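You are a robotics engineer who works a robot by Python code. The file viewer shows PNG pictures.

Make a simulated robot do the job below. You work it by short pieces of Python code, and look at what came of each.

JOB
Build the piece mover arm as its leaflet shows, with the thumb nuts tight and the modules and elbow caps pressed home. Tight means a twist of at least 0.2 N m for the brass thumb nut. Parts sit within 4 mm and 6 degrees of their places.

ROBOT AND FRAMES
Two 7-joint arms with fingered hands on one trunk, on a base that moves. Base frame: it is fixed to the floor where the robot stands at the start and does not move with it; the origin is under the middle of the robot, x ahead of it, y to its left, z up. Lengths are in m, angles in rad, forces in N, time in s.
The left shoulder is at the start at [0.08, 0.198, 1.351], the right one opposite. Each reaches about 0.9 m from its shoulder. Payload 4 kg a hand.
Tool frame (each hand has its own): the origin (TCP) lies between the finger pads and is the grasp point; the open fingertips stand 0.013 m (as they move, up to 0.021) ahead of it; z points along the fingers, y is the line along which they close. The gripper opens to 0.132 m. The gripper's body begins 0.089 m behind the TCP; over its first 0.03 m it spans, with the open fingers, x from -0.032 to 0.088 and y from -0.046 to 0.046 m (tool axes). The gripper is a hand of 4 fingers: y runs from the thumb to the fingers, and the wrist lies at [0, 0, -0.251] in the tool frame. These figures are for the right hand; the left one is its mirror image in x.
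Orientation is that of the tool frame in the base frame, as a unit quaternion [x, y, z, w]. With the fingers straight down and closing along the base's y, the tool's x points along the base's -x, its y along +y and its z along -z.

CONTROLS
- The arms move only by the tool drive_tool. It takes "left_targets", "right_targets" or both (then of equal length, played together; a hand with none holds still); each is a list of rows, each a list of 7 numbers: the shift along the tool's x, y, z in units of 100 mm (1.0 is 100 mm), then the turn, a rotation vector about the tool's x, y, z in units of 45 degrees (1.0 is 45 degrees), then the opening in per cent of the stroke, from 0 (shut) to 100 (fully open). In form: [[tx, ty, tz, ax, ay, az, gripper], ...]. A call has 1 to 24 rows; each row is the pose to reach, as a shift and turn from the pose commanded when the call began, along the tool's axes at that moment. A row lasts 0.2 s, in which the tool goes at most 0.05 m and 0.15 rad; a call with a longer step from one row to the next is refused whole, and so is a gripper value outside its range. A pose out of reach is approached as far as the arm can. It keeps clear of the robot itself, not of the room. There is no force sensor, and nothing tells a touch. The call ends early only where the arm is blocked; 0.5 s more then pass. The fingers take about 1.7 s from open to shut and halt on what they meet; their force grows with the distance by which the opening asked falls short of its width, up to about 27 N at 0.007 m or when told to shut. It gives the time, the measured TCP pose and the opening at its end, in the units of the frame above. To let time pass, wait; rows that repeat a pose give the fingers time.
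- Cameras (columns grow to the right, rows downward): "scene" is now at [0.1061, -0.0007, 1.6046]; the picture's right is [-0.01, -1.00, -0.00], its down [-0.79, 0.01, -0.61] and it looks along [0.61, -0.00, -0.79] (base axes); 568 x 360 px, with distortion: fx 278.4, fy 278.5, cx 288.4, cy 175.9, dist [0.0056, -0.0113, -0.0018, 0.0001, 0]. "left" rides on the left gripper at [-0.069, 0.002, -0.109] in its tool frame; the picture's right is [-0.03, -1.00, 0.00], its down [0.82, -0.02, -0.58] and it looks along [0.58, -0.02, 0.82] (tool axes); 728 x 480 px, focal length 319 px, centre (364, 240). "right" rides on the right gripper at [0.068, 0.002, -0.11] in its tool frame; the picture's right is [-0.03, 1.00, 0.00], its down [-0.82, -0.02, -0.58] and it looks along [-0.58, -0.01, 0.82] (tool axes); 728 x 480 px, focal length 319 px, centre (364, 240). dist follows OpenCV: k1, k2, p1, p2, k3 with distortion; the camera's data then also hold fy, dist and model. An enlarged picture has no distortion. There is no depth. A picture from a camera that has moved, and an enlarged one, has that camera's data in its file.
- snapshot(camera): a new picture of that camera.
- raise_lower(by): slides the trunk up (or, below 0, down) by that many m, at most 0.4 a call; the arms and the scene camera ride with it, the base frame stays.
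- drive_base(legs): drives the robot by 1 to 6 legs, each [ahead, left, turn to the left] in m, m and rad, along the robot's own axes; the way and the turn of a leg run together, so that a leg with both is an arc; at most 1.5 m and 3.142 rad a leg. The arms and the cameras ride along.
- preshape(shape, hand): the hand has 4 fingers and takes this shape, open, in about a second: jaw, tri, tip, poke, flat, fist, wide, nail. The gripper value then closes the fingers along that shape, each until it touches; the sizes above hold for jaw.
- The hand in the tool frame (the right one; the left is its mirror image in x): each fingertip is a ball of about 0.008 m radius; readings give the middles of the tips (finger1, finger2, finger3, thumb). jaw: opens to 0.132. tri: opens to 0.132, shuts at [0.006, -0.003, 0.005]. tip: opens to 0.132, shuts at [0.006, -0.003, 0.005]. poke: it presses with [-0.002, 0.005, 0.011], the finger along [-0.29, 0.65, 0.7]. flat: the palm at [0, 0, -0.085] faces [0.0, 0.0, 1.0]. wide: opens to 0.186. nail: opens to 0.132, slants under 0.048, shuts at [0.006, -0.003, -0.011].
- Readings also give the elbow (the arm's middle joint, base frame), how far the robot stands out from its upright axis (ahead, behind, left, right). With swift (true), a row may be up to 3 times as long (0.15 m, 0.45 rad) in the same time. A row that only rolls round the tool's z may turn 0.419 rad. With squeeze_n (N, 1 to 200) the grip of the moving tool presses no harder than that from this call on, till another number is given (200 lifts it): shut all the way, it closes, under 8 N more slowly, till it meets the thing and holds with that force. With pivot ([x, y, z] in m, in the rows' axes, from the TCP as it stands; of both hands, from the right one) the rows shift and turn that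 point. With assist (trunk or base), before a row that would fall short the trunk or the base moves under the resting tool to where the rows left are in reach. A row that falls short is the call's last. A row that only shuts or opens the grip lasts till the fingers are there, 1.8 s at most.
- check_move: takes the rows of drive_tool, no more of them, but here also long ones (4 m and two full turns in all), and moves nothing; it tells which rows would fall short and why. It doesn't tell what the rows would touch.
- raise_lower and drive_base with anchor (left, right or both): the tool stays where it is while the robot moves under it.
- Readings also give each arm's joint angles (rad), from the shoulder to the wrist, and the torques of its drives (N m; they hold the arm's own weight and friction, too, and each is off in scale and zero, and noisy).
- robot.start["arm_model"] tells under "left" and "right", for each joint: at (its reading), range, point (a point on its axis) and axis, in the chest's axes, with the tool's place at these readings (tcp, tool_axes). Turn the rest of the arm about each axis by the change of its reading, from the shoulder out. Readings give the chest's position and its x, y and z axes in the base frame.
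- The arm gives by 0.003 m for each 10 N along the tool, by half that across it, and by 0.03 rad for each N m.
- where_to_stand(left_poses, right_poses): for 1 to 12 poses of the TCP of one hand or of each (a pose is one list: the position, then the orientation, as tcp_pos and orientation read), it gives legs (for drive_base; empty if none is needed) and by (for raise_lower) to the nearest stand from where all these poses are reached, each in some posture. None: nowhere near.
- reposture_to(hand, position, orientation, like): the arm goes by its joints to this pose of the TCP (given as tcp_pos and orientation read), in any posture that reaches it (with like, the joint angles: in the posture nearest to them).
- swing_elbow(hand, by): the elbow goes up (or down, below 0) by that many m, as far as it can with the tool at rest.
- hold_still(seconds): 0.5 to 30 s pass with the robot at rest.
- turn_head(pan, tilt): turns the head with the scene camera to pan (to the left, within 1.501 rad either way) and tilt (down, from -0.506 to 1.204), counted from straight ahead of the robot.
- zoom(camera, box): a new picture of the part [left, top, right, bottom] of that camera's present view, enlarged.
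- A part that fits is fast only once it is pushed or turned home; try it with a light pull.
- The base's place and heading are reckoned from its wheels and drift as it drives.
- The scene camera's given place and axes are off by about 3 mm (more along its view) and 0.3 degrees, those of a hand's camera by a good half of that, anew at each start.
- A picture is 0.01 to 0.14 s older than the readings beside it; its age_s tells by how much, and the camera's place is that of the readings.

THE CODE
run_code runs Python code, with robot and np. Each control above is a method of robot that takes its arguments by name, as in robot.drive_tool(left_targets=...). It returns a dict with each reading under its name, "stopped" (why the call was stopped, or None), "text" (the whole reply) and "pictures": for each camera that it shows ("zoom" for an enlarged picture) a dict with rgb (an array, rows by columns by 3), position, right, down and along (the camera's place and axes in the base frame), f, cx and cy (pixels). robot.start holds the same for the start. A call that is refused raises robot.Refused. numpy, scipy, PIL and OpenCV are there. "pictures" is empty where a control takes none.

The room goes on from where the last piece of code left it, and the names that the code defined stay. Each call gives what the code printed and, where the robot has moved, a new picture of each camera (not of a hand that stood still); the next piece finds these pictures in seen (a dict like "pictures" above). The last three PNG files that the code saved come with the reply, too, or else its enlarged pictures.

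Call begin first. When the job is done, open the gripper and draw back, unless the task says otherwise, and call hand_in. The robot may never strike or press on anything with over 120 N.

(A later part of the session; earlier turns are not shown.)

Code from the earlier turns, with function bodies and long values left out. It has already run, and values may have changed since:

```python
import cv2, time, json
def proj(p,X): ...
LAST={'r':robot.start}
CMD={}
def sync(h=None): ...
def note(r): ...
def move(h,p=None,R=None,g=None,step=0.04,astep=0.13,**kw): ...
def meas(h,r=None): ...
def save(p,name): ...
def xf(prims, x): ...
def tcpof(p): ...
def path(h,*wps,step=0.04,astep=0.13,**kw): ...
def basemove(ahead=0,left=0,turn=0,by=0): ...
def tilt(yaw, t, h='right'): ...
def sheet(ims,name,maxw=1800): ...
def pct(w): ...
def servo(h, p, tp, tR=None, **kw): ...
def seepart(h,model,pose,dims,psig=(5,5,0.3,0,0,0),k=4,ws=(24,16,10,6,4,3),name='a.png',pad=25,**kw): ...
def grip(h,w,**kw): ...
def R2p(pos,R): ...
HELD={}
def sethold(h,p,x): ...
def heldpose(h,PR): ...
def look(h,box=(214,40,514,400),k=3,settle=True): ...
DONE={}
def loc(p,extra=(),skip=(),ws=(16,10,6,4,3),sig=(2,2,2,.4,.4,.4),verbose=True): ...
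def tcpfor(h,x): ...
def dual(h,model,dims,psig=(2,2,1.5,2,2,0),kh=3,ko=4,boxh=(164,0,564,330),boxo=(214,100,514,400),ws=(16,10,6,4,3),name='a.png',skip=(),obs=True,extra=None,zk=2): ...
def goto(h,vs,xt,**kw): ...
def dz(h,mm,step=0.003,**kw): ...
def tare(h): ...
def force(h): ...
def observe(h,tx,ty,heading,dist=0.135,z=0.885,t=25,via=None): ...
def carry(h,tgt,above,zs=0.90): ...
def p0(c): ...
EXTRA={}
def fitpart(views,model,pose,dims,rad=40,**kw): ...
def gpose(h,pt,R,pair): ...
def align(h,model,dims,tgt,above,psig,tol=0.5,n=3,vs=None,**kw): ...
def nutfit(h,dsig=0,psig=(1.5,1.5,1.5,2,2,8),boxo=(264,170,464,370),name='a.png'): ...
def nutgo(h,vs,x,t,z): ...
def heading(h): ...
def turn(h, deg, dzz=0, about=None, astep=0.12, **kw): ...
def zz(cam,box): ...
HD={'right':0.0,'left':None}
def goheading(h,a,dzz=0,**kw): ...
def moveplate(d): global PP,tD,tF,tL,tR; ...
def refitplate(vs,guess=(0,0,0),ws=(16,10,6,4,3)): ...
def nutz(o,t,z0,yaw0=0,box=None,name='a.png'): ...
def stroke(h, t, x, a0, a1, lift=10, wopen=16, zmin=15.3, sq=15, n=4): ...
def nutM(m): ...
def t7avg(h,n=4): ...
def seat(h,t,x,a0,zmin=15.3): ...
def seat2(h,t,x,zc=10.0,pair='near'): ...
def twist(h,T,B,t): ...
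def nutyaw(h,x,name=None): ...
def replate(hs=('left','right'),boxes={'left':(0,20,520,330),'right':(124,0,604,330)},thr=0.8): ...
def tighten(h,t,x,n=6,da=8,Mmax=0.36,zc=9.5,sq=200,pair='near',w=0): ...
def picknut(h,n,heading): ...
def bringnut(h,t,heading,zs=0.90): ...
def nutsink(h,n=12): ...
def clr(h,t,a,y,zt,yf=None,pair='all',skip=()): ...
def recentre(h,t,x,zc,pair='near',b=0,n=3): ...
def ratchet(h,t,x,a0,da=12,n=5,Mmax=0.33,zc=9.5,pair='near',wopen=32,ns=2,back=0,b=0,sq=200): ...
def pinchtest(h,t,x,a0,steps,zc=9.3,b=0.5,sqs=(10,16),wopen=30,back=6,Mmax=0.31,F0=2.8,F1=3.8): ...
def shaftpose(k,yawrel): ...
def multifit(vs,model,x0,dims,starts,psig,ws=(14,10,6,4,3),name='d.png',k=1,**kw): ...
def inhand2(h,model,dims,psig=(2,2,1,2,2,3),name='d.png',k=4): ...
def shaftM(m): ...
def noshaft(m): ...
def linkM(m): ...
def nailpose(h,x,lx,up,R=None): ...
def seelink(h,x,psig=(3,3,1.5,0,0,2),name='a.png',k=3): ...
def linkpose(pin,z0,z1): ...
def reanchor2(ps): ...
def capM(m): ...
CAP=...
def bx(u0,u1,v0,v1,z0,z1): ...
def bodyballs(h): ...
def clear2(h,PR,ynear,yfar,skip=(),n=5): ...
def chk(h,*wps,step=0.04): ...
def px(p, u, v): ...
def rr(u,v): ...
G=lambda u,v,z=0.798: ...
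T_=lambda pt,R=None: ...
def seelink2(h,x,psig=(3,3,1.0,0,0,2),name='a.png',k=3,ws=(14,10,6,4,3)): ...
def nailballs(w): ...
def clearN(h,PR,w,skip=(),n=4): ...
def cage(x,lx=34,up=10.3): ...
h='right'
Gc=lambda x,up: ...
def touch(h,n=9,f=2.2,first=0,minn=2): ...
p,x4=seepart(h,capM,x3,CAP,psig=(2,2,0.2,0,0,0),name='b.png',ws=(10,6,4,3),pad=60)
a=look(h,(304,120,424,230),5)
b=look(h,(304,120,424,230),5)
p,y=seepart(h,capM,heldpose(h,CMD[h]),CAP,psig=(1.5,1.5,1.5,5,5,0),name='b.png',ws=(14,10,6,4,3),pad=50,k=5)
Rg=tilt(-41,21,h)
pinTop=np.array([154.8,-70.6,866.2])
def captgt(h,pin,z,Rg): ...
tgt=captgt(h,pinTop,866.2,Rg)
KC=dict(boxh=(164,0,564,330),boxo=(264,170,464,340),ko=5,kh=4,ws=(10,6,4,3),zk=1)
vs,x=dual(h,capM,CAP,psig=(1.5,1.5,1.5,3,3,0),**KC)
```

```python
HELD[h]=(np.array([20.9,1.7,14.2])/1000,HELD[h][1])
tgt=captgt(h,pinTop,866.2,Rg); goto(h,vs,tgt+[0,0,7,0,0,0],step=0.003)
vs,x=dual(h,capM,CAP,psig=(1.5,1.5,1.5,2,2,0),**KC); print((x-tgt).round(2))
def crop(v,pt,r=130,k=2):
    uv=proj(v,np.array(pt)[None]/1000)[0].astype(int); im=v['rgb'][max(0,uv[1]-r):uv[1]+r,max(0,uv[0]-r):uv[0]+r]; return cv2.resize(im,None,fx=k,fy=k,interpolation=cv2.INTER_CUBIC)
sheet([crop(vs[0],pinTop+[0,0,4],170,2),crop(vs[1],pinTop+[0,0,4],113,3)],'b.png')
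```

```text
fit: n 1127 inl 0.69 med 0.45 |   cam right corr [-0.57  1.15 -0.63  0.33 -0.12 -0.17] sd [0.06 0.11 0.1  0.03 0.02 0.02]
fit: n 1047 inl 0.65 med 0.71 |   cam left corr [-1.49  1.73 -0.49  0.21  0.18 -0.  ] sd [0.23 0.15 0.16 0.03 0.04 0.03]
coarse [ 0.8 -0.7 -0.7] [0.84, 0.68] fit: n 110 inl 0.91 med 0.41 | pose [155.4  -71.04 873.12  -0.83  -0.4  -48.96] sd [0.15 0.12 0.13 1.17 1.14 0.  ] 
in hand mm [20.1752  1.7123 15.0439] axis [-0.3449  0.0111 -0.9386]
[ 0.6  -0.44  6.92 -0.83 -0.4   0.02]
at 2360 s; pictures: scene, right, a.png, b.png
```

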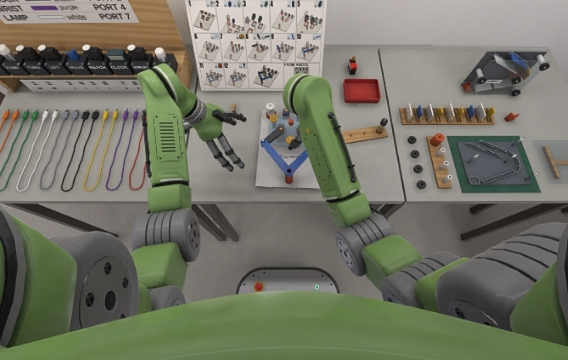

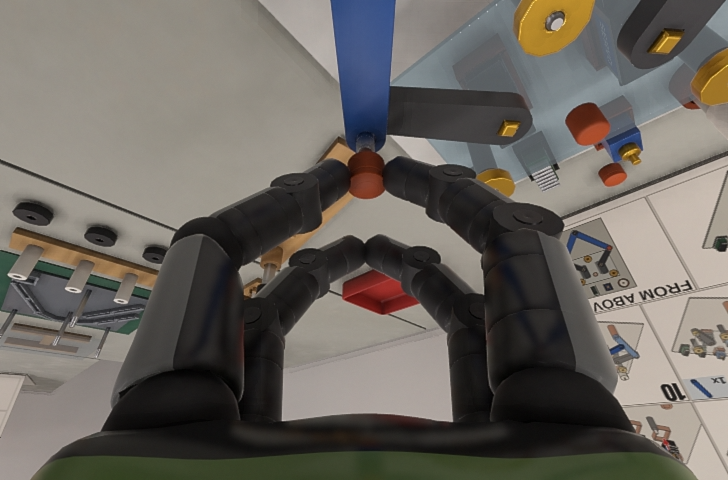

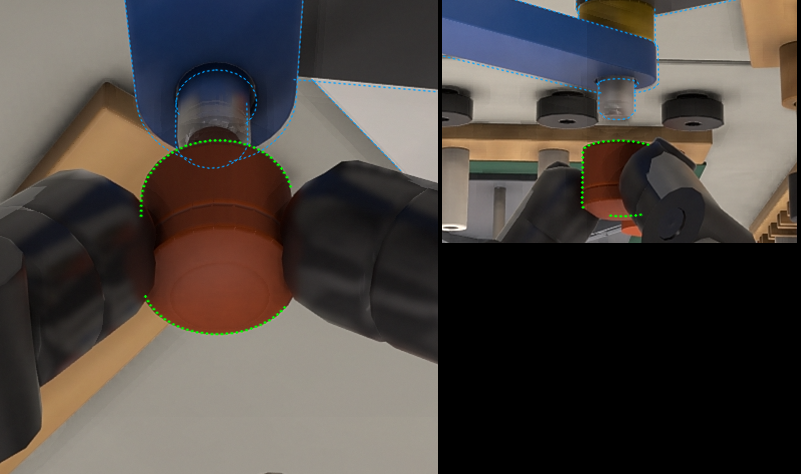

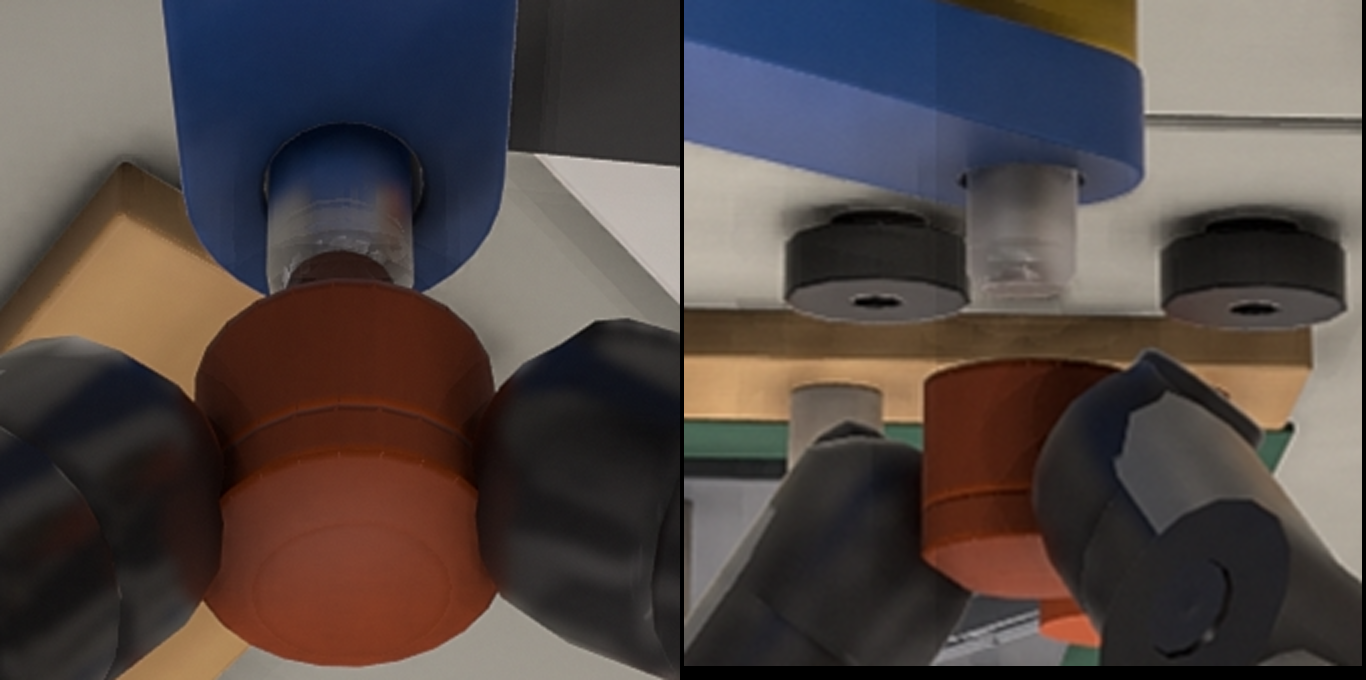

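```python
pinTop=np.array([154.6,-70.6,866.2]); tgt=captgt(h,pinTop,866.2,Rg)
vs,x=align(h,capM,CAP,tgt,2.0,(1,1,1,1.5,1.5,0),tol=0.35,n=4,vs=vs,**KC)
sheet([crop(vs[0],pinTop+[0,0,2],170,2),crop(vs[1],pinTop+[0,0,2],113,3)],'b.png')
```

```text
fit: n 1121 inl 0.69 med 0.43 |   cam right corr [-0.92  0.89 -0.27  0.26 -0.1  -0.2 ] sd [0.06 0.12 0.1  0.04 0.02 0.02]
fit: n 1044 inl 0.64 med 0.71 |   cam left corr [-1.58  1.71 -0.5   0.2   0.2   0.01] sd [0.23 0.15 0.16 0.03 0.04 0.03]
coarse [ 0.1 -0.1  0.1] [0.89, 0.72] fit: n 108 inl 0.84 med 0.34 | pose [155.18 -70.85 868.06   0.19  -0.17 -48.99] sd [0.14 0.13 0.13 1.   1.01 0.  ] 
in hand mm [20.0633  1.6155 15.1904] axis [-0.3501  0.0078 -0.9367]
>> to target [ 0.58 -0.25  1.86  0.19 -0.17 -0.  ]
fit: n 1106 inl 0.69 med 0.44 |   cam right corr [-0.48  1.38 -0.64  0.26 -0.11 -0.24] sd [0.06 0.12 0.1  0.04 0.02 0.02]
fit: n 1044 inl 0.64 med 0.71 |   cam left corr [-1.61  1.66 -0.51  0.2   0.2   0.01] sd [0.22 0.15 0.16 0.03 0.04 0.03]
coarse [ 0. -0. -0.] [0.9, 0.7] fit: n 109 inl 0.86 med 0.37 | pose [153.88 -70.99 868.84   0.37   0.23 -48.99] sd [0.14 0.13 0.14 0.98 1.02 0.  ] 
in hand mm [20.0578  1.6264 15.2   ] axis [-0.3505  0.0031 -0.9365]
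>> to target [-0.72 -0.39  2.64  0.37  0.23 -0.  ]
fit: n 1112 inl 0.70 med 0.43 |   cam right corr [-0.24  0.8  -0.28  0.29 -0.11 -0.13] sd [0.06 0.11 0.1  0.03 0.02 0.02]
fit: n 1043 inl 0.64 med 0.70 |   cam left corr [-1.41  1.77 -0.48  0.21  0.17 -0.  ] sd [0.22 0.15 0.16 0.03 0.04 0.03]
coarse [-0.   0.2  0.2] [0.9, 0.73] fit: n 108 inl 0.81 med 0.43 | pose [155.02 -70.17 867.35   0.51  -0.1  -48.99] sd [0.15 0.14 0.14 0.98 1.02 0.  ] 
in hand mm [20.0252  1.6355 15.2709] axis [-0.3535  0.0023 -0.9354]
>> to target [ 0.42  0.43  1.15  0.51 -0.1  -0.01]
fit: n 1092 inl 0.69 med 0.46 |   cam right corr [-0.89  1.66 -0.06  0.3  -0.01 -0.17] sd [0.06 0.12 0.1  0.04 0.02 0.02]
fit: n 1045 inl 0.64 med 0.71 |   cam left corr [-1.41  1.77 -0.48  0.22  0.17 -0.  ] sd [0.23 0.15 0.16 0.03 0.04 0.03]
coarse [0.  0.1 0. ] [0.9, 0.73] fit: n 110 inl 0.84 med 0.42 | pose [154.86 -70.69 868.63  -0.21  -0.08 -48.99] sd [0.14 0.13 0.13 0.92 1.03 0.  ] 
in hand mm [20.0485  1.64   15.2447] axis [-0.3536  0.0002 -0.9354]
>> to target [ 0.26 -0.09  2.43 -0.21 -0.08 -0.01]
at 2365 s; pictures: scene, right, a.png, b.png
```

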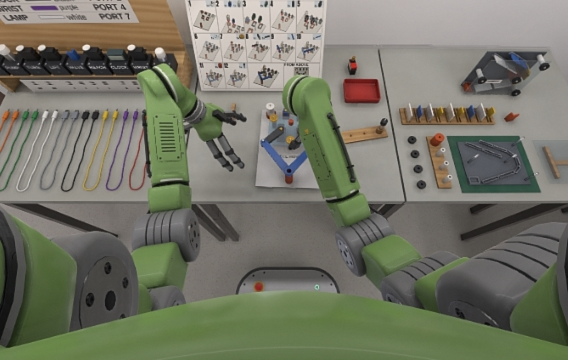

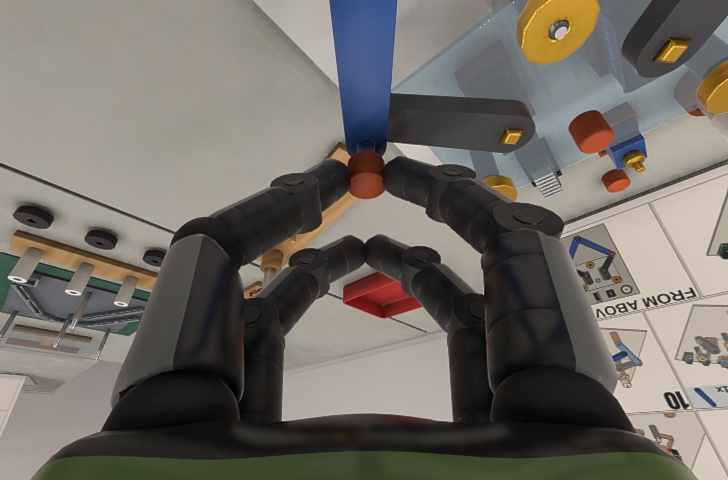

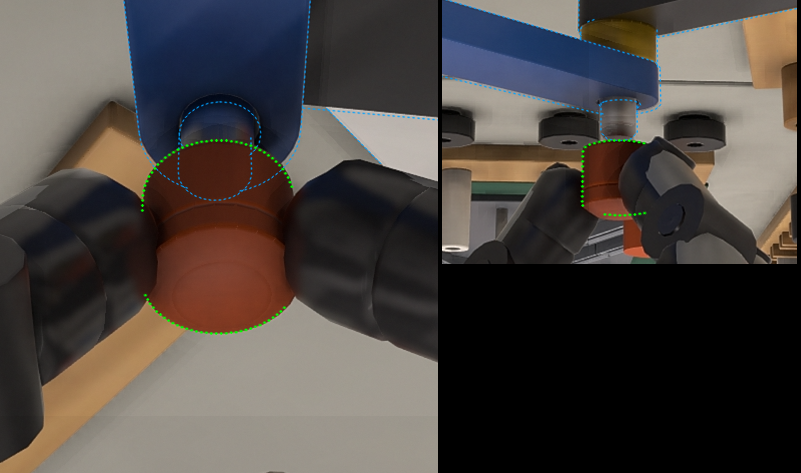

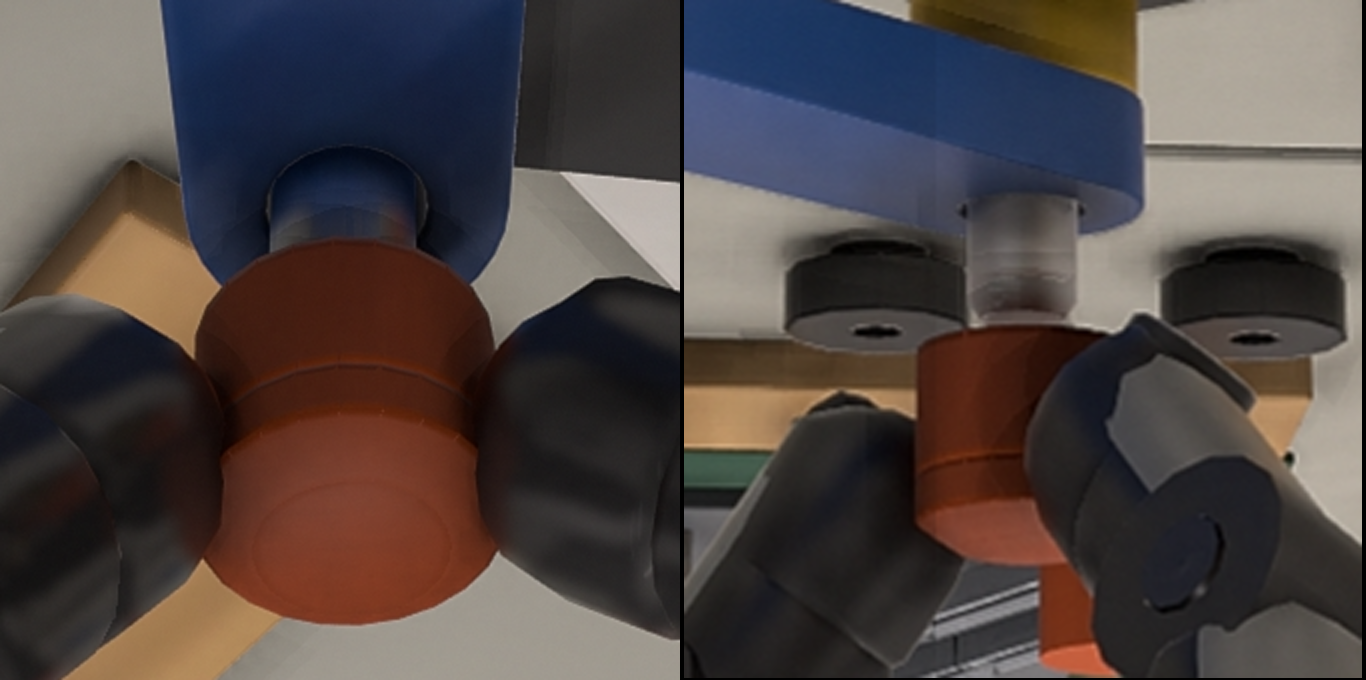

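```python
note(robot.hold_still(seconds=0.5)); tare(h)
for i in range(8):
    dz(h,-1.0,tol=0.02); note(robot.hold_still(seconds=0.5)); F=force(h); e=(meas(h)[0]-CMD[h][0])*1000; print(i,F.round(1),e.round(1),round(meas(h)[0][2]*1000,1))
    if F[2]>2.2 and i>=1: break
vs,x=dual(h,capM,CAP,psig=(1,1,2,3,3,0),**KC); print((x-tgt).round(2))
sheet([crop(vs[0],pinTop+[0,0,-2],170,2),crop(vs[1],pinTop+[0,0,-2],113,3)],'b.png')
```

```text
0 [ 0.2  0.2 -0.5] [-1.2  0.6  1.9] 890.2
1 [-0.1 -0.1 -0.1] [-1.  -0.9  0.8] 888.1
2 [-0.7 -0.   0.6] [ 0.3 -0.8  0.5] 886.8
3 [-0.4  0.1  0.6] [-1. -1.  2.] 887.3
4 [ 0.1  0.1 -0.6] [-0.3 -1.1  0.2] 884.5
5 [-0.2  0.  -0.2] [-0.4  0.2  0.2] 883.5
6 [-0.3  0.   0.3] [-0.8 -1.1  0.8] 883.1
7 [ 0.   0.1 -0.5] [-1.2 -1.3  0.4] 881.7
fit: n 994 inl 0.69 med 0.38 |   cam right corr [-0.62  1.11 -0.69  0.29 -0.04 -0.19] sd [0.05 0.12 0.1  0.04 0.02 0.02]
fit: n 1022 inl 0.66 med 0.70 |   cam left corr [-1.43  1.75 -0.49  0.21  0.17  0.  ] sd [0.23 0.15 0.16 0.03 0.04 0.03]
coarse [-0.  -0.1 -0.3] [0.89, 0.69] fit: n 106 inl 0.79 med 0.38 | pose [154.42 -70.6  860.43  -1.43  -0.33 -49.  ] sd [0.18 0.12 0.14 1.33 1.42 0.  ] 
in hand mm [20.1381  1.5728 15.3766] axis [-0.3371  0.0132 -0.9414]
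[-0.18  0.   -5.77 -1.43 -0.33 -0.02]
at 2374 s; pictures: scene, right, a.png, b.png
```

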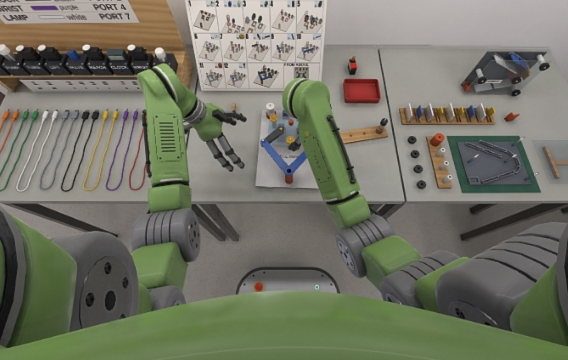

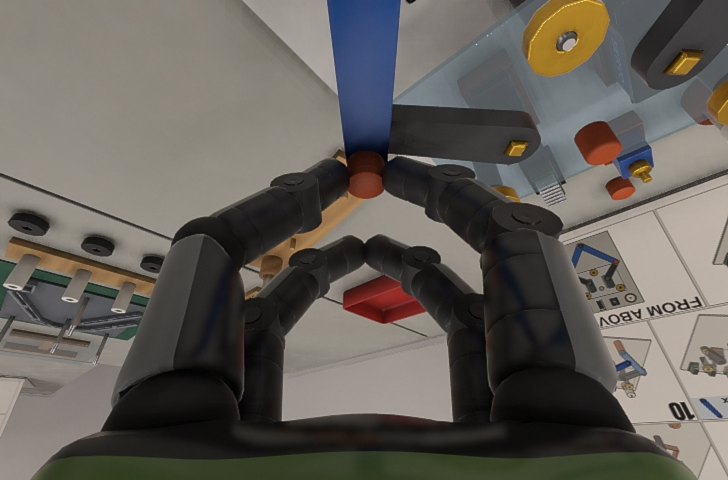

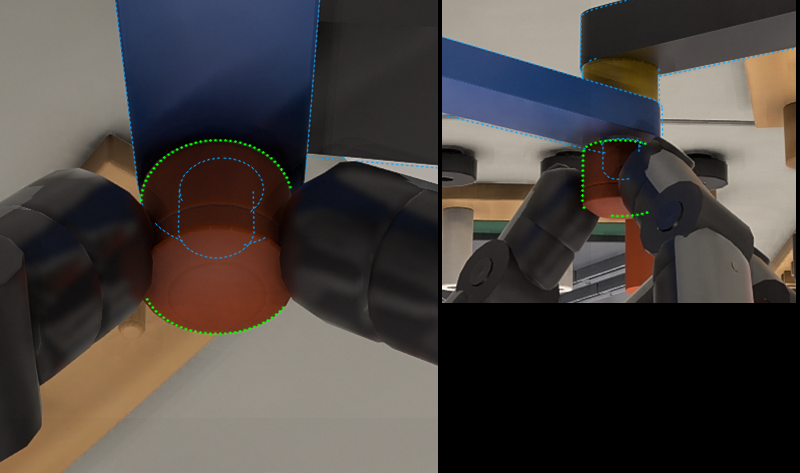

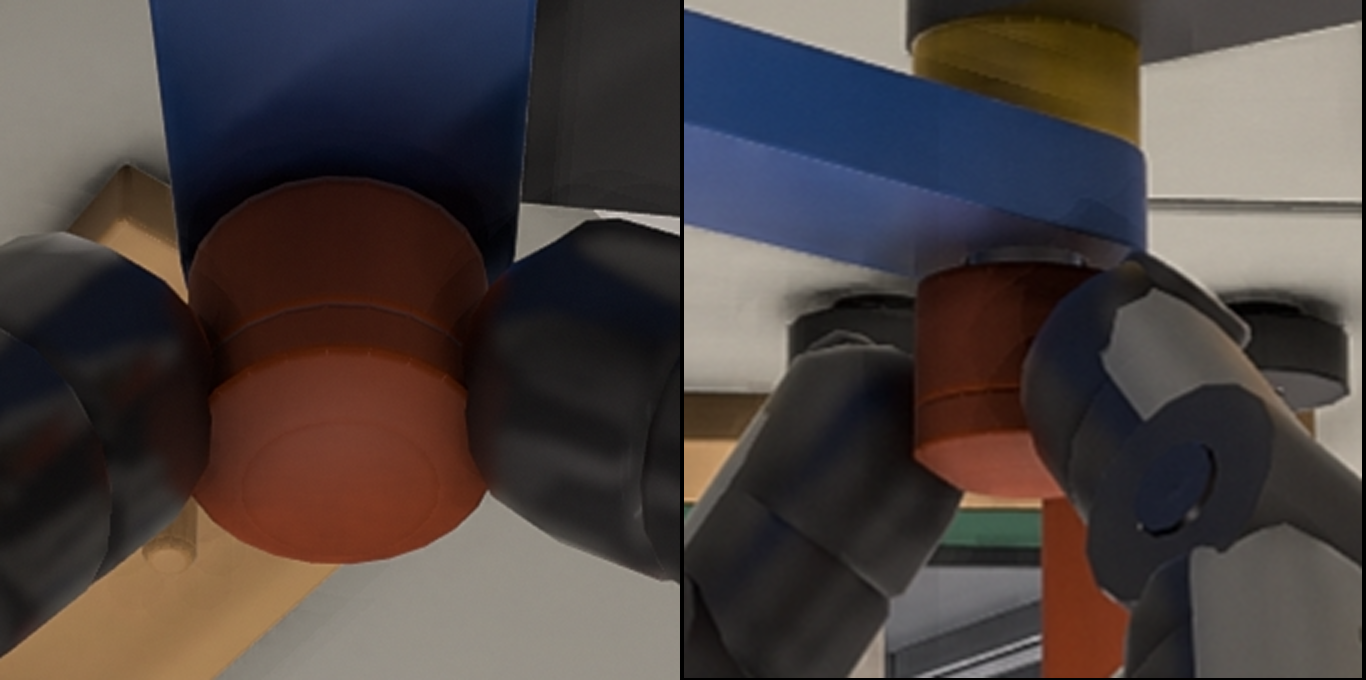

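```python
for i in range(3):
    dz(h,-0.8,tol=0.02); note(robot.hold_still(seconds=0.5)); F=force(h); e=(meas(h)[0]-CMD[h][0])*1000; print(i,F.round(1),e.round(1),round(meas(h)[0][2]*1000,1))
    if F[2]>2.0: break
v1=loc(look('left',(264,170,464,340),6),xf(capM(CAP),x),verbose=False)
print(grip(h,28,squeeze_n=200)); dz(h,22,step=0.004)
v2=loc(look('left',(264,170,464,340),6),xf(capM(CAP),x),verbose=False)
sheet([crop(v1,pinTop+[0,0,-8],150,2),crop(v2,pinTop+[0,0,-8],150,2)],'b.png')
vs=[loc(look(h,(164,0,564,330),4),xf(capM(CAP),x)),v2]
y,_=fitpart(vs,capM,np.r_[x[:2],859.8,0,0,0],CAP,psig=(1,1,1.5,2,2,0),dsig=0,csig=(0,0),ws=(8,6,4,3),name='a.png',rad=0)
```

```text
0 [-0.3  0.1  0. ] [-0.7 -0.3  2.4] 882.9
1 [-0.2  0.2  0.2] [-0.7 -0.9  2.5] 882.2
2 [0.  0.1 0.2] [-1.3 -0.8  0.1] 879.0
0.0287
fit: n 1109 inl 0.68 med 0.60 |   cam right corr [-0.67 -0.49 -0.71 -0.05  0.01 -0.21] sd [0.07 0.12 0.09 0.03 0.02 0.02]
fit: n 171 inl 0.57 med 0.73 | pose [154.52 -70.52 859.24  -0.89  -0.47   0.  ] sd [0.13 0.13 0.11 0.9  0.93 0.  ]
at 2383 s; pictures: scene, right, b.png, a.png
```

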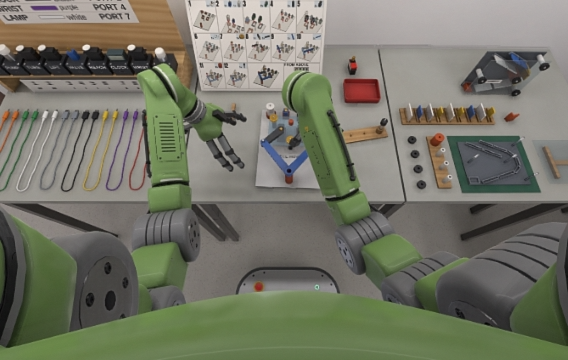

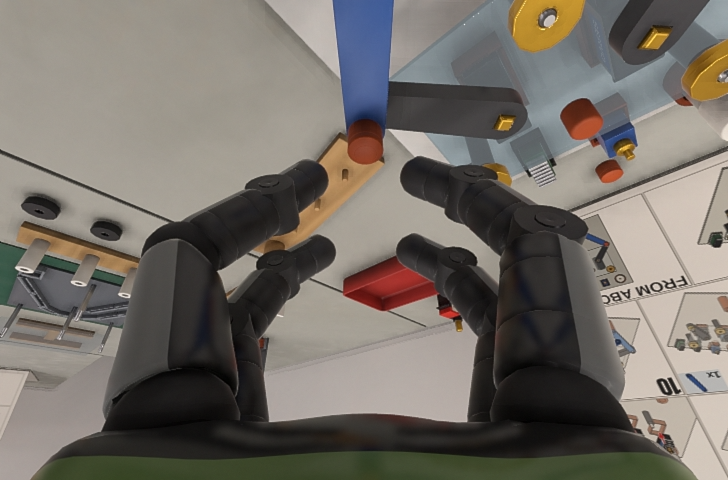

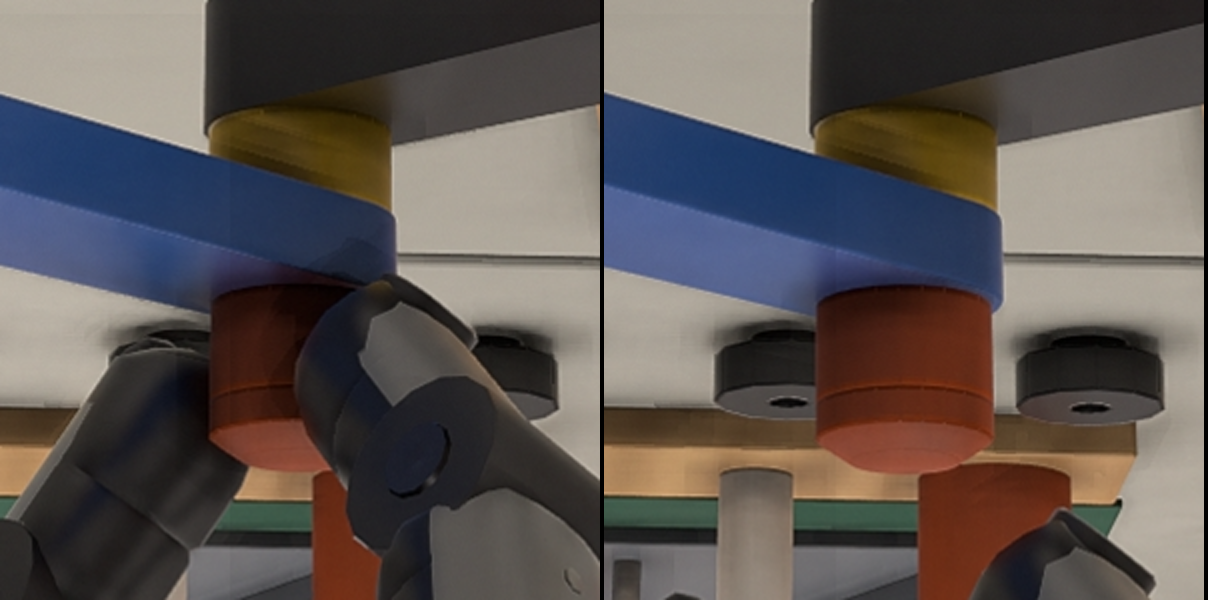

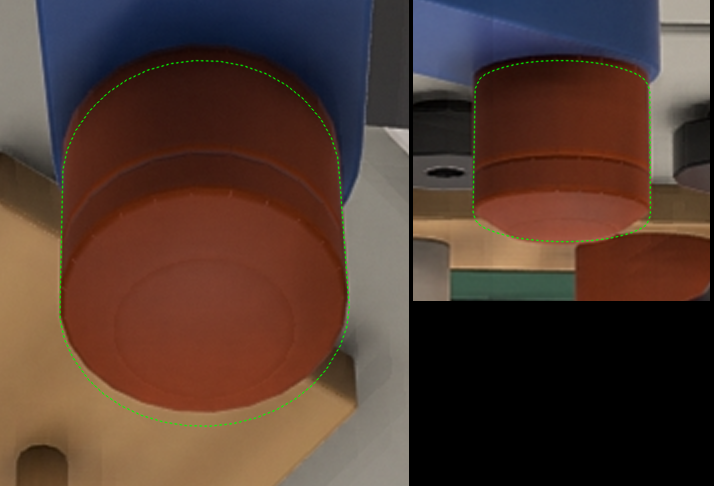

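```python
capR=np.array([154.5,-70.5,858.6,0,0,0]); ctop=capR[:3]/1000+[0,0,0.01265]
Rp=tilt(-41,16,h); off=CMD[h][0]-tcpof(vs[0])[0]; print(off*1000)
dz(h,10,step=0.005); grip(h,0,squeeze_n=200)
move(h,gpose(h,ctop+[0,0,0.0091+0.012],Rp,'near')+off,Rp,step=0.008)
q=loc(look(h,(164,0,564,330),3),xf(capM(CAP),capR)); servo(h,q,gpose(h,ctop+[0,0,0.0091+0.002],Rp,'near'),Rp,step=0.004)
def lcrop(pt=None,hh='left'):
    v=look(hh,(284,200,464,350),6); return crop(v,pt,230,1.3)
ims=[lcrop(ctop*1000+[0,0,-18])]
note(robot.hold_still(seconds=0.5)); tare(h)
for i in range(12):
    dz(h,-1.25,tol=0.02); note(robot.hold_still(seconds=0.5)); F=force(h); e=(meas(h)[0]-CMD[h][0])*1000; print(i,F.round(1),e.round(1),round(meas(h)[0][2]*1000,1))
    if F[2]>8: break
ims.append(lcrop(ctop*1000+[0,0,-18])); sheet(ims,'b.png')
```

```text
[ 2.1874  0.3598 -0.1541]
fit: n 877 inl 0.77 med 0.44 |   cam right corr [-0.72  0.84 -0.77  0.21 -0.07 -0.11] sd [0.11 0.21 0.15 0.06 0.04 0.03]
0 [0.5 0.1 0.3] [-1.9 -0.6  1.9] 891.7
1 [-0.8 -0.9  5.5] [-1.4 -0.6  2.6] 891.1
2 [-1.1 -1.   7.1] [-1.1 -0.3  3.5] 890.8
3 [ 0.  -0.7  8.9] [-1.2 -0.7  4.7] 890.7
at 2394 s; pictures: scene, right, b.png
```

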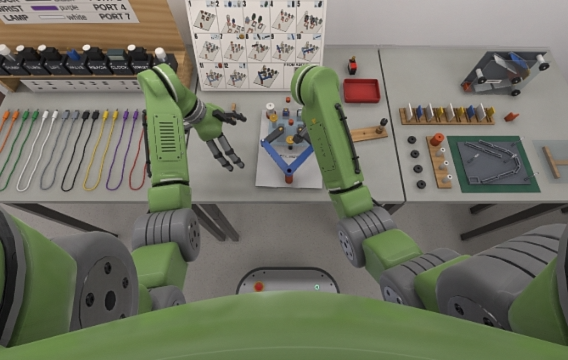

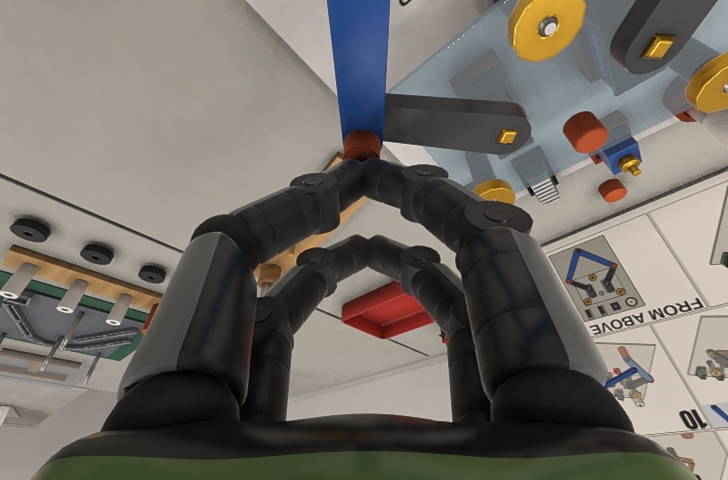

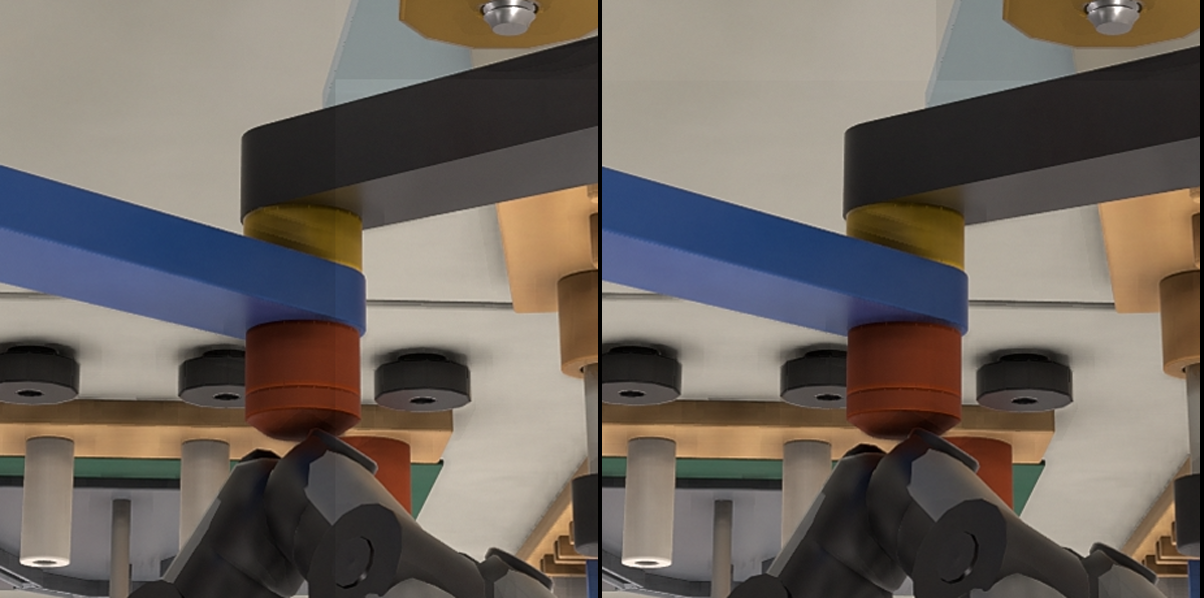

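```python
v=look(h,(304,110,424,220),6); q=loc(look(h,(164,0,564,330),3),xf(capM(CAP),capR)); P,R=tcpof(q)
T=np.array(LAST['r']['right_fingertips']); print(((P+R.apply(T))*1000).round(1)); save(v,'b.png')
```

```text
fit: n 870 inl 0.61 med 0.77 |   cam right corr [ 0.36  1.53 -1.17  0.18 -0.38 -0.41] sd [0.11 0.18 0.13 0.06 0.04 0.03]
[[157.8 -67.5 880.7]
 [184.3 -89.7 892.7]
 [178.7 -96.8 891. ]
 [151.3 -74.7 881.4]]
at 2395 s; pictures: scene, b.png
```

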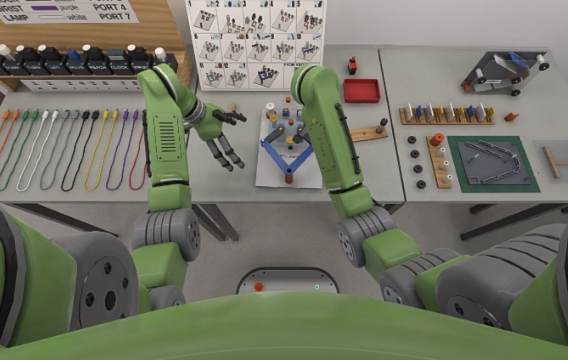

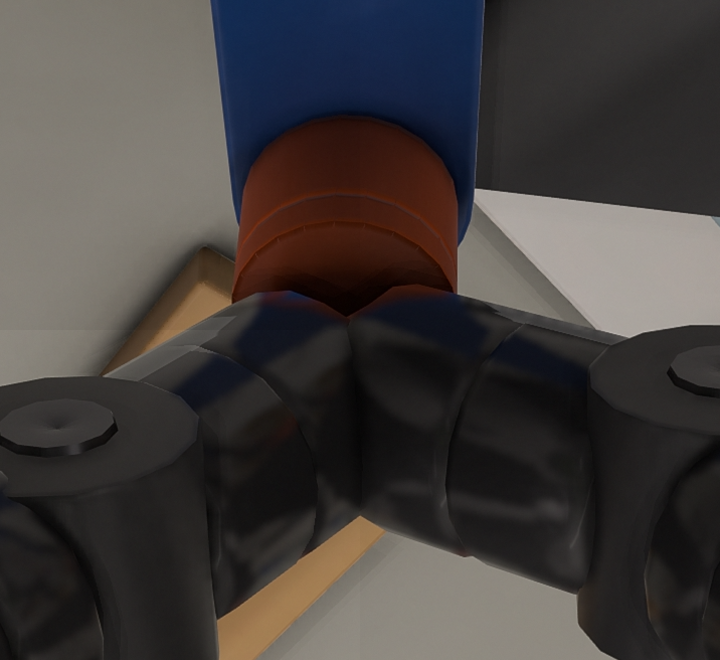

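```python
for i in range(8):
    dz(h,-1.25,tol=0.025); note(robot.hold_still(seconds=0.5)); F=force(h); e=(meas(h)[0]-CMD[h][0])*1000; print(i,F.round(1),e.round(1),round(meas(h)[0][2]*1000,1))
    if F[2]>16.5: break
note(robot.hold_still(seconds=1.0)); ims.append(lcrop(ctop*1000+[0,0,-18]))
dz(h,14,step=0.003,tol=0.025); dz(h,15,step=0.006); ims.append(lcrop(ctop*1000+[0,0,-18])); sheet([ims[0],ims[2],ims[3]],'b.png')
```

```text
0 [-1.5 -1.4 11.5] [-0.9  0.6  6.2] 891.0
1 [-0.4 -1.5 13.1] [-0.9  1.   7.3] 890.8
2 [ 0.8 -0.6 14.2] [-0.5  0.1  8. ] 890.3
3 [ 1.8 -0.2 15.9] [-0.   0.5  9.1] 890.1
4 [-1.9 -1.5 19.1] [-0.6 -0.7 11. ] 890.8
at 2405 s; pictures: scene, right, b.png
```

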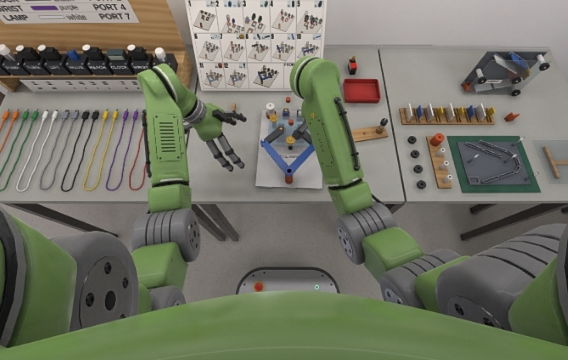

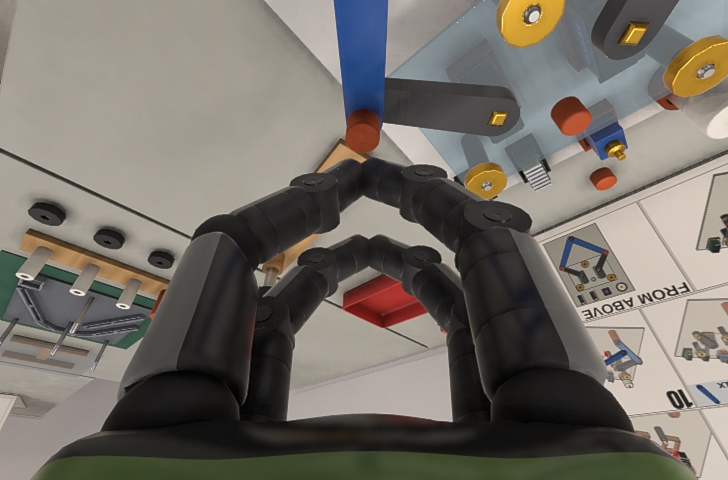

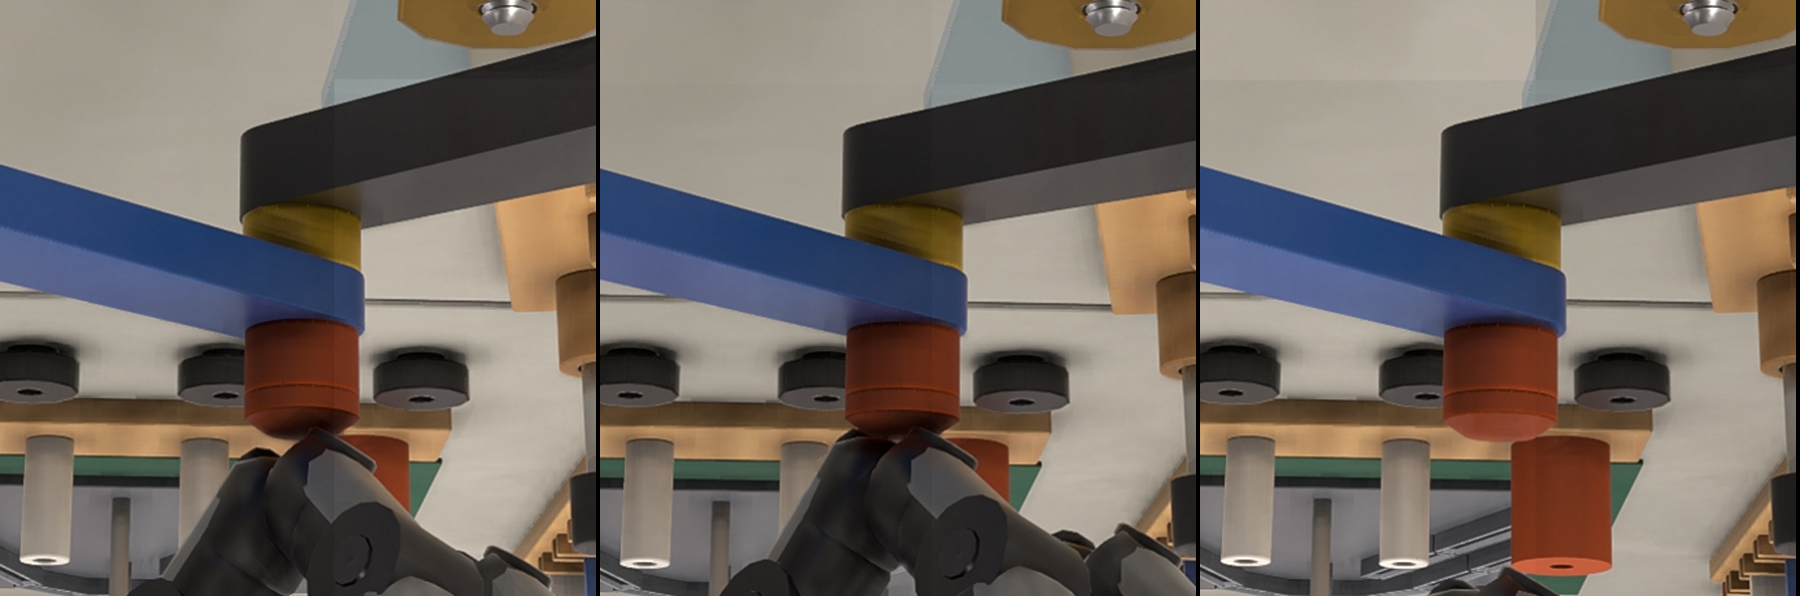

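```python
Rg=tilt(-41,21,h); grip(h,28)
vs=[loc(look(h,(164,0,564,330),4),xf(capM(CAP),capR)),loc(look('left',(264,170,464,340),5,settle=False),xf(capM(CAP),capR))]
y,_=fitpart(vs,capM,capR,CAP,psig=(1,1,1.5,2,2,0),dsig=0,csig=(0,0),ws=(8,6,4,3),name='a.png',rad=20)
Gc=lambda x,up: gpose(h,x[:3]/1000+[0,0,up/1000],Rg,'near')
servo(h,vs[0],Gc(y,22),Rg,step=0.005); q=loc(look(h,(164,0,564,330),3),xf(capM(CAP),y)); servo(h,q,Gc(y,9.5),Rg,step=0.003)
p,y2=seepart(h,capM,y,CAP,psig=(1.5,1.5,0.3,0,0,0),name='c.png',ws=(14,10,6,4,3),pad=60); print((Gc(y2,9.5)-tcpof(p)[0])*1000)
```

```text
fit: n 1138 inl 0.63 med 0.59 |   cam right corr [-0.87 -1.01 -0.34 -0.19 -0.11 -0.24] sd [0.09 0.14 0.09 0.04 0.03 0.02]
fit: n 1026 inl 0.61 med 0.85 |   cam left corr [-1.22  1.72 -0.78  0.24  0.07 -0.14] sd [0.22 0.16 0.17 0.03 0.04 0.03]
coarse [-0.5  0.4  0.6] [0.9, 0.78] fit: n 156 inl 0.86 med 0.57 | pose [153.77 -69.89 858.96   2.    -0.19   0.  ] sd [0.11 0.11 0.14 0.95 0.86 0.  ] 
fit: n 804 inl 0.69 med 0.58 |   cam right corr [-0.06 -0.33 -0.89 -0.14 -0.09 -0.25] sd [0.11 0.17 0.14 0.05 0.04 0.03]
coarse [1.2 0.1 0. ] [0.89] fit: n 118 inl 0.91 med 0.44 | pose [154.9  -69.68 859.14   2.    -0.19   0.  ] sd [0.15 0.13 0.2  0.   0.   0.  ] 
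[ 0.2396  0.98   -0.2753]
at 2412 s; pictures: scene, right, a.png, c.png
```

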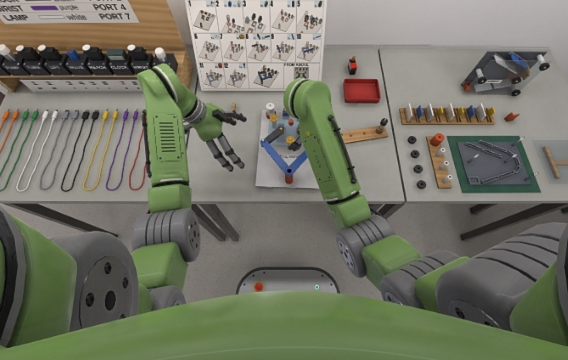

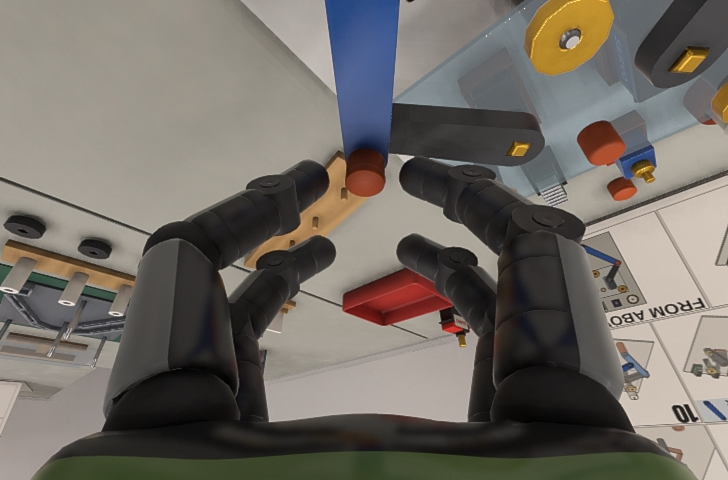

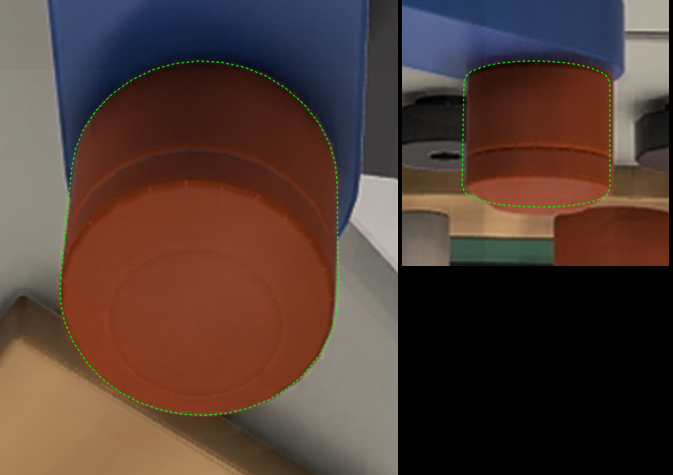

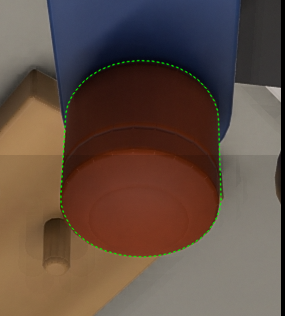

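```python
grip(h,0,squeeze_n=5); note(robot.hold_still(seconds=0.8)); tare(h); pt=ctop*1000+[8,0,-22]
i0=lcrop(pt); dz(h,2.5,step=0.001,tol=0.02); i1=lcrop(pt); print(force(h).round(1)); dz(h,-2.8,step=0.001,tol=0.02); i2=lcrop(pt)
grip(h,28,squeeze_n=200); dz(h,30,step=0.005)
sheet([i0,i1,i2],'b.png')
```

```text
[ 0.1 -0.2 -1.4]
at 2422 s; pictures: scene, right, b.png
```

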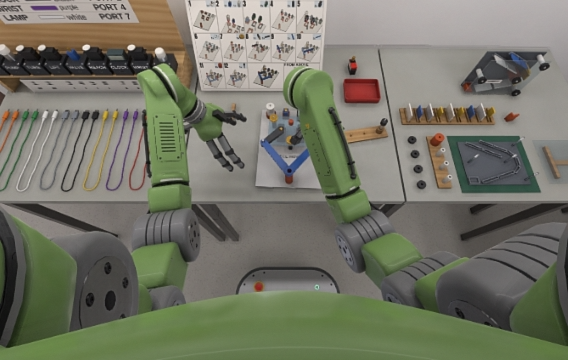

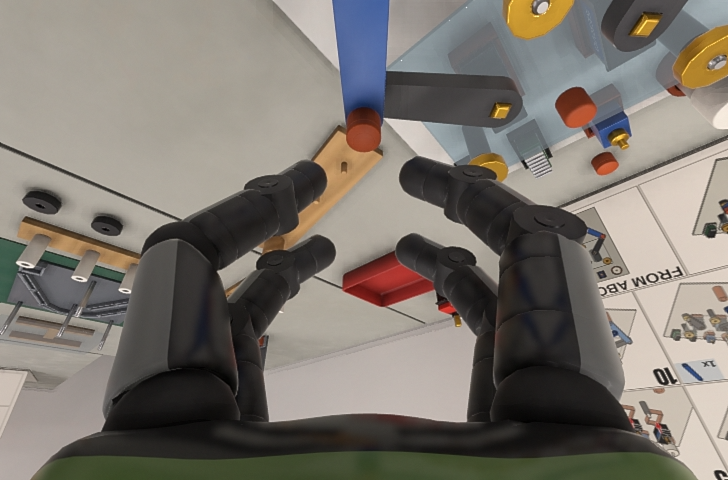

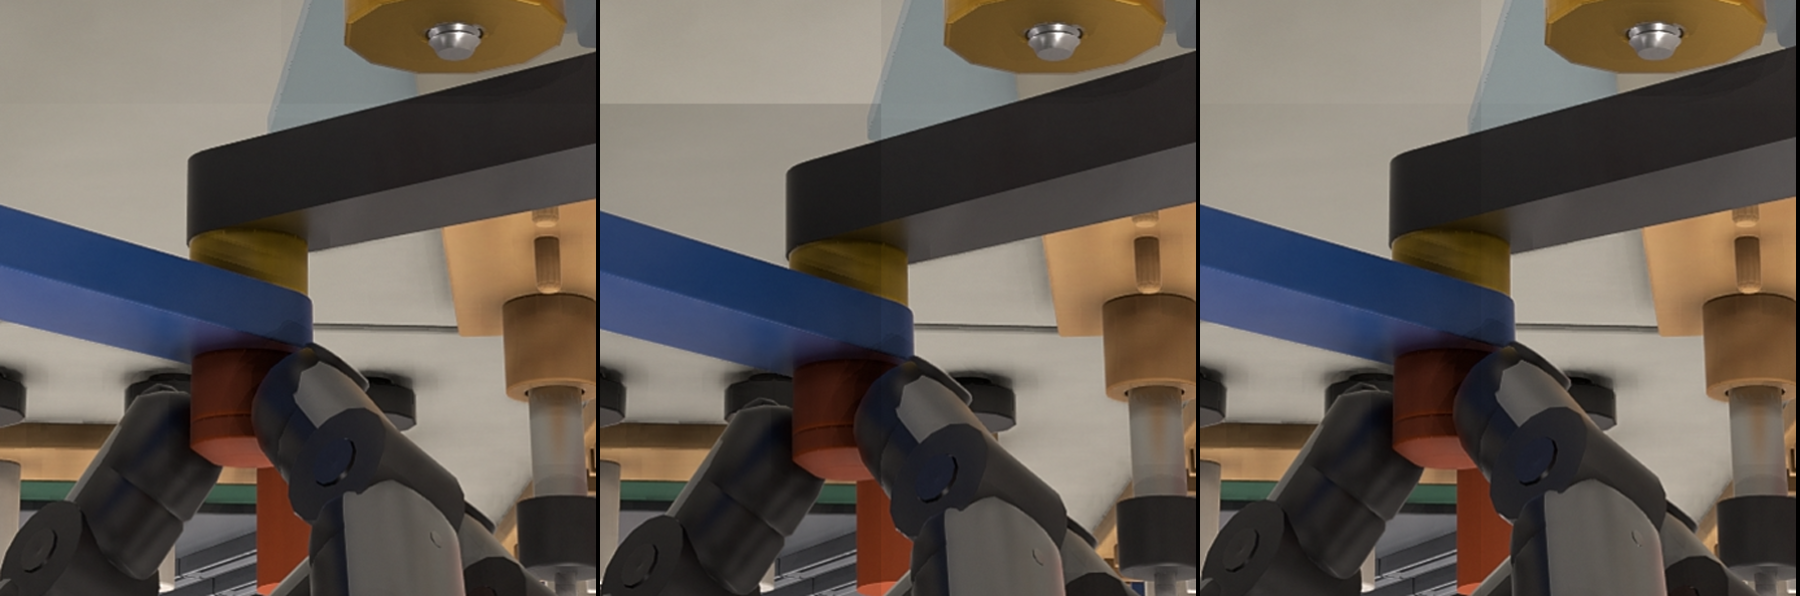

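```python
DONE['capR']=(capM,CAP,np.array([154.3,-70.4,859.0,0,0,0]))
path('right',([0.17,-0.10,0.93],None,None),([0.16,-0.22,0.93],tilt(40,10,'right'),100),step=0.03); HD['right']=40
h='left'; c1=np.array([367,16.4,781.3,0,0,0.])
for hd in (0,-15,15):
  for t in (16,21):
    R=tilt(hd,t,h); print(hd,t,clear2(h,(gpose(h,c1[:3]/1000+[0,0,0.01],R,'near'),R),22,22,skip=('cap1',),n=5))
path(h,([0.14,0.17,0.94],None,None),([0.17,0.16,0.94],tilt(-10,20,h),pct(28)),step=0.03); HD['left']=-10
basemove(ahead=0.115)
qs=reanchor2([look('left',(0,0,728,380),2)]); sync()
```

```text
0 16 {'f:table': -0.5, 'f:leaflet': 3.4, 'b:pump': 23.1, 'f:pump': 28.8, 'f:plate': 29.0}
0 21 {'f:table': -0.6, 'f:leaflet': 5.6, 'b:pump': 15.6, 'b:nL': 23.0, 'f:pump': 23.0}
-15 16 {'f:leaflet': -0.5, 'f:table': -0.5, 'b:pump': 15.3, 'f:plate': 22.2, 'f:g1': 23.1}
-15 21 {'f:table': -0.6, 'f:leaflet': 1.6, 'b:pump': 7.8, 'f:G1': 19.7, 'b:nL': 20.6}
15 16 {'f:table': -0.5, 'f:leaflet': -0.2, 'f:plate': 20.8, 'f:ring': 23.2, 'f:pump': 24.1}
15 21 {'f:table': -0.6, 'f:leaflet': 1.9, 'f:plate': 18.7, 'f:ring': 20.3, 'f:pump': 20.3}
base in T [-0.2443  0.0103  0.    ] 0.3292522621572349 chest z 1.3203
fit: n 719 inl 0.85 med 0.48 |   cam left corr [-1.03 -0.16 -1.9   0.06 -0.28 -0.03] sd [0.27 0.4  0.34 0.09 0.06 0.07]
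shift [[-1.9685 -1.3796  0.8609]] [[-0.1734  0.0814 -0.215 ]]
at 2432 s; pictures: scene, right, left, 7712_zoom.png, 7713_zoom.png, 7714_zoom.png
```

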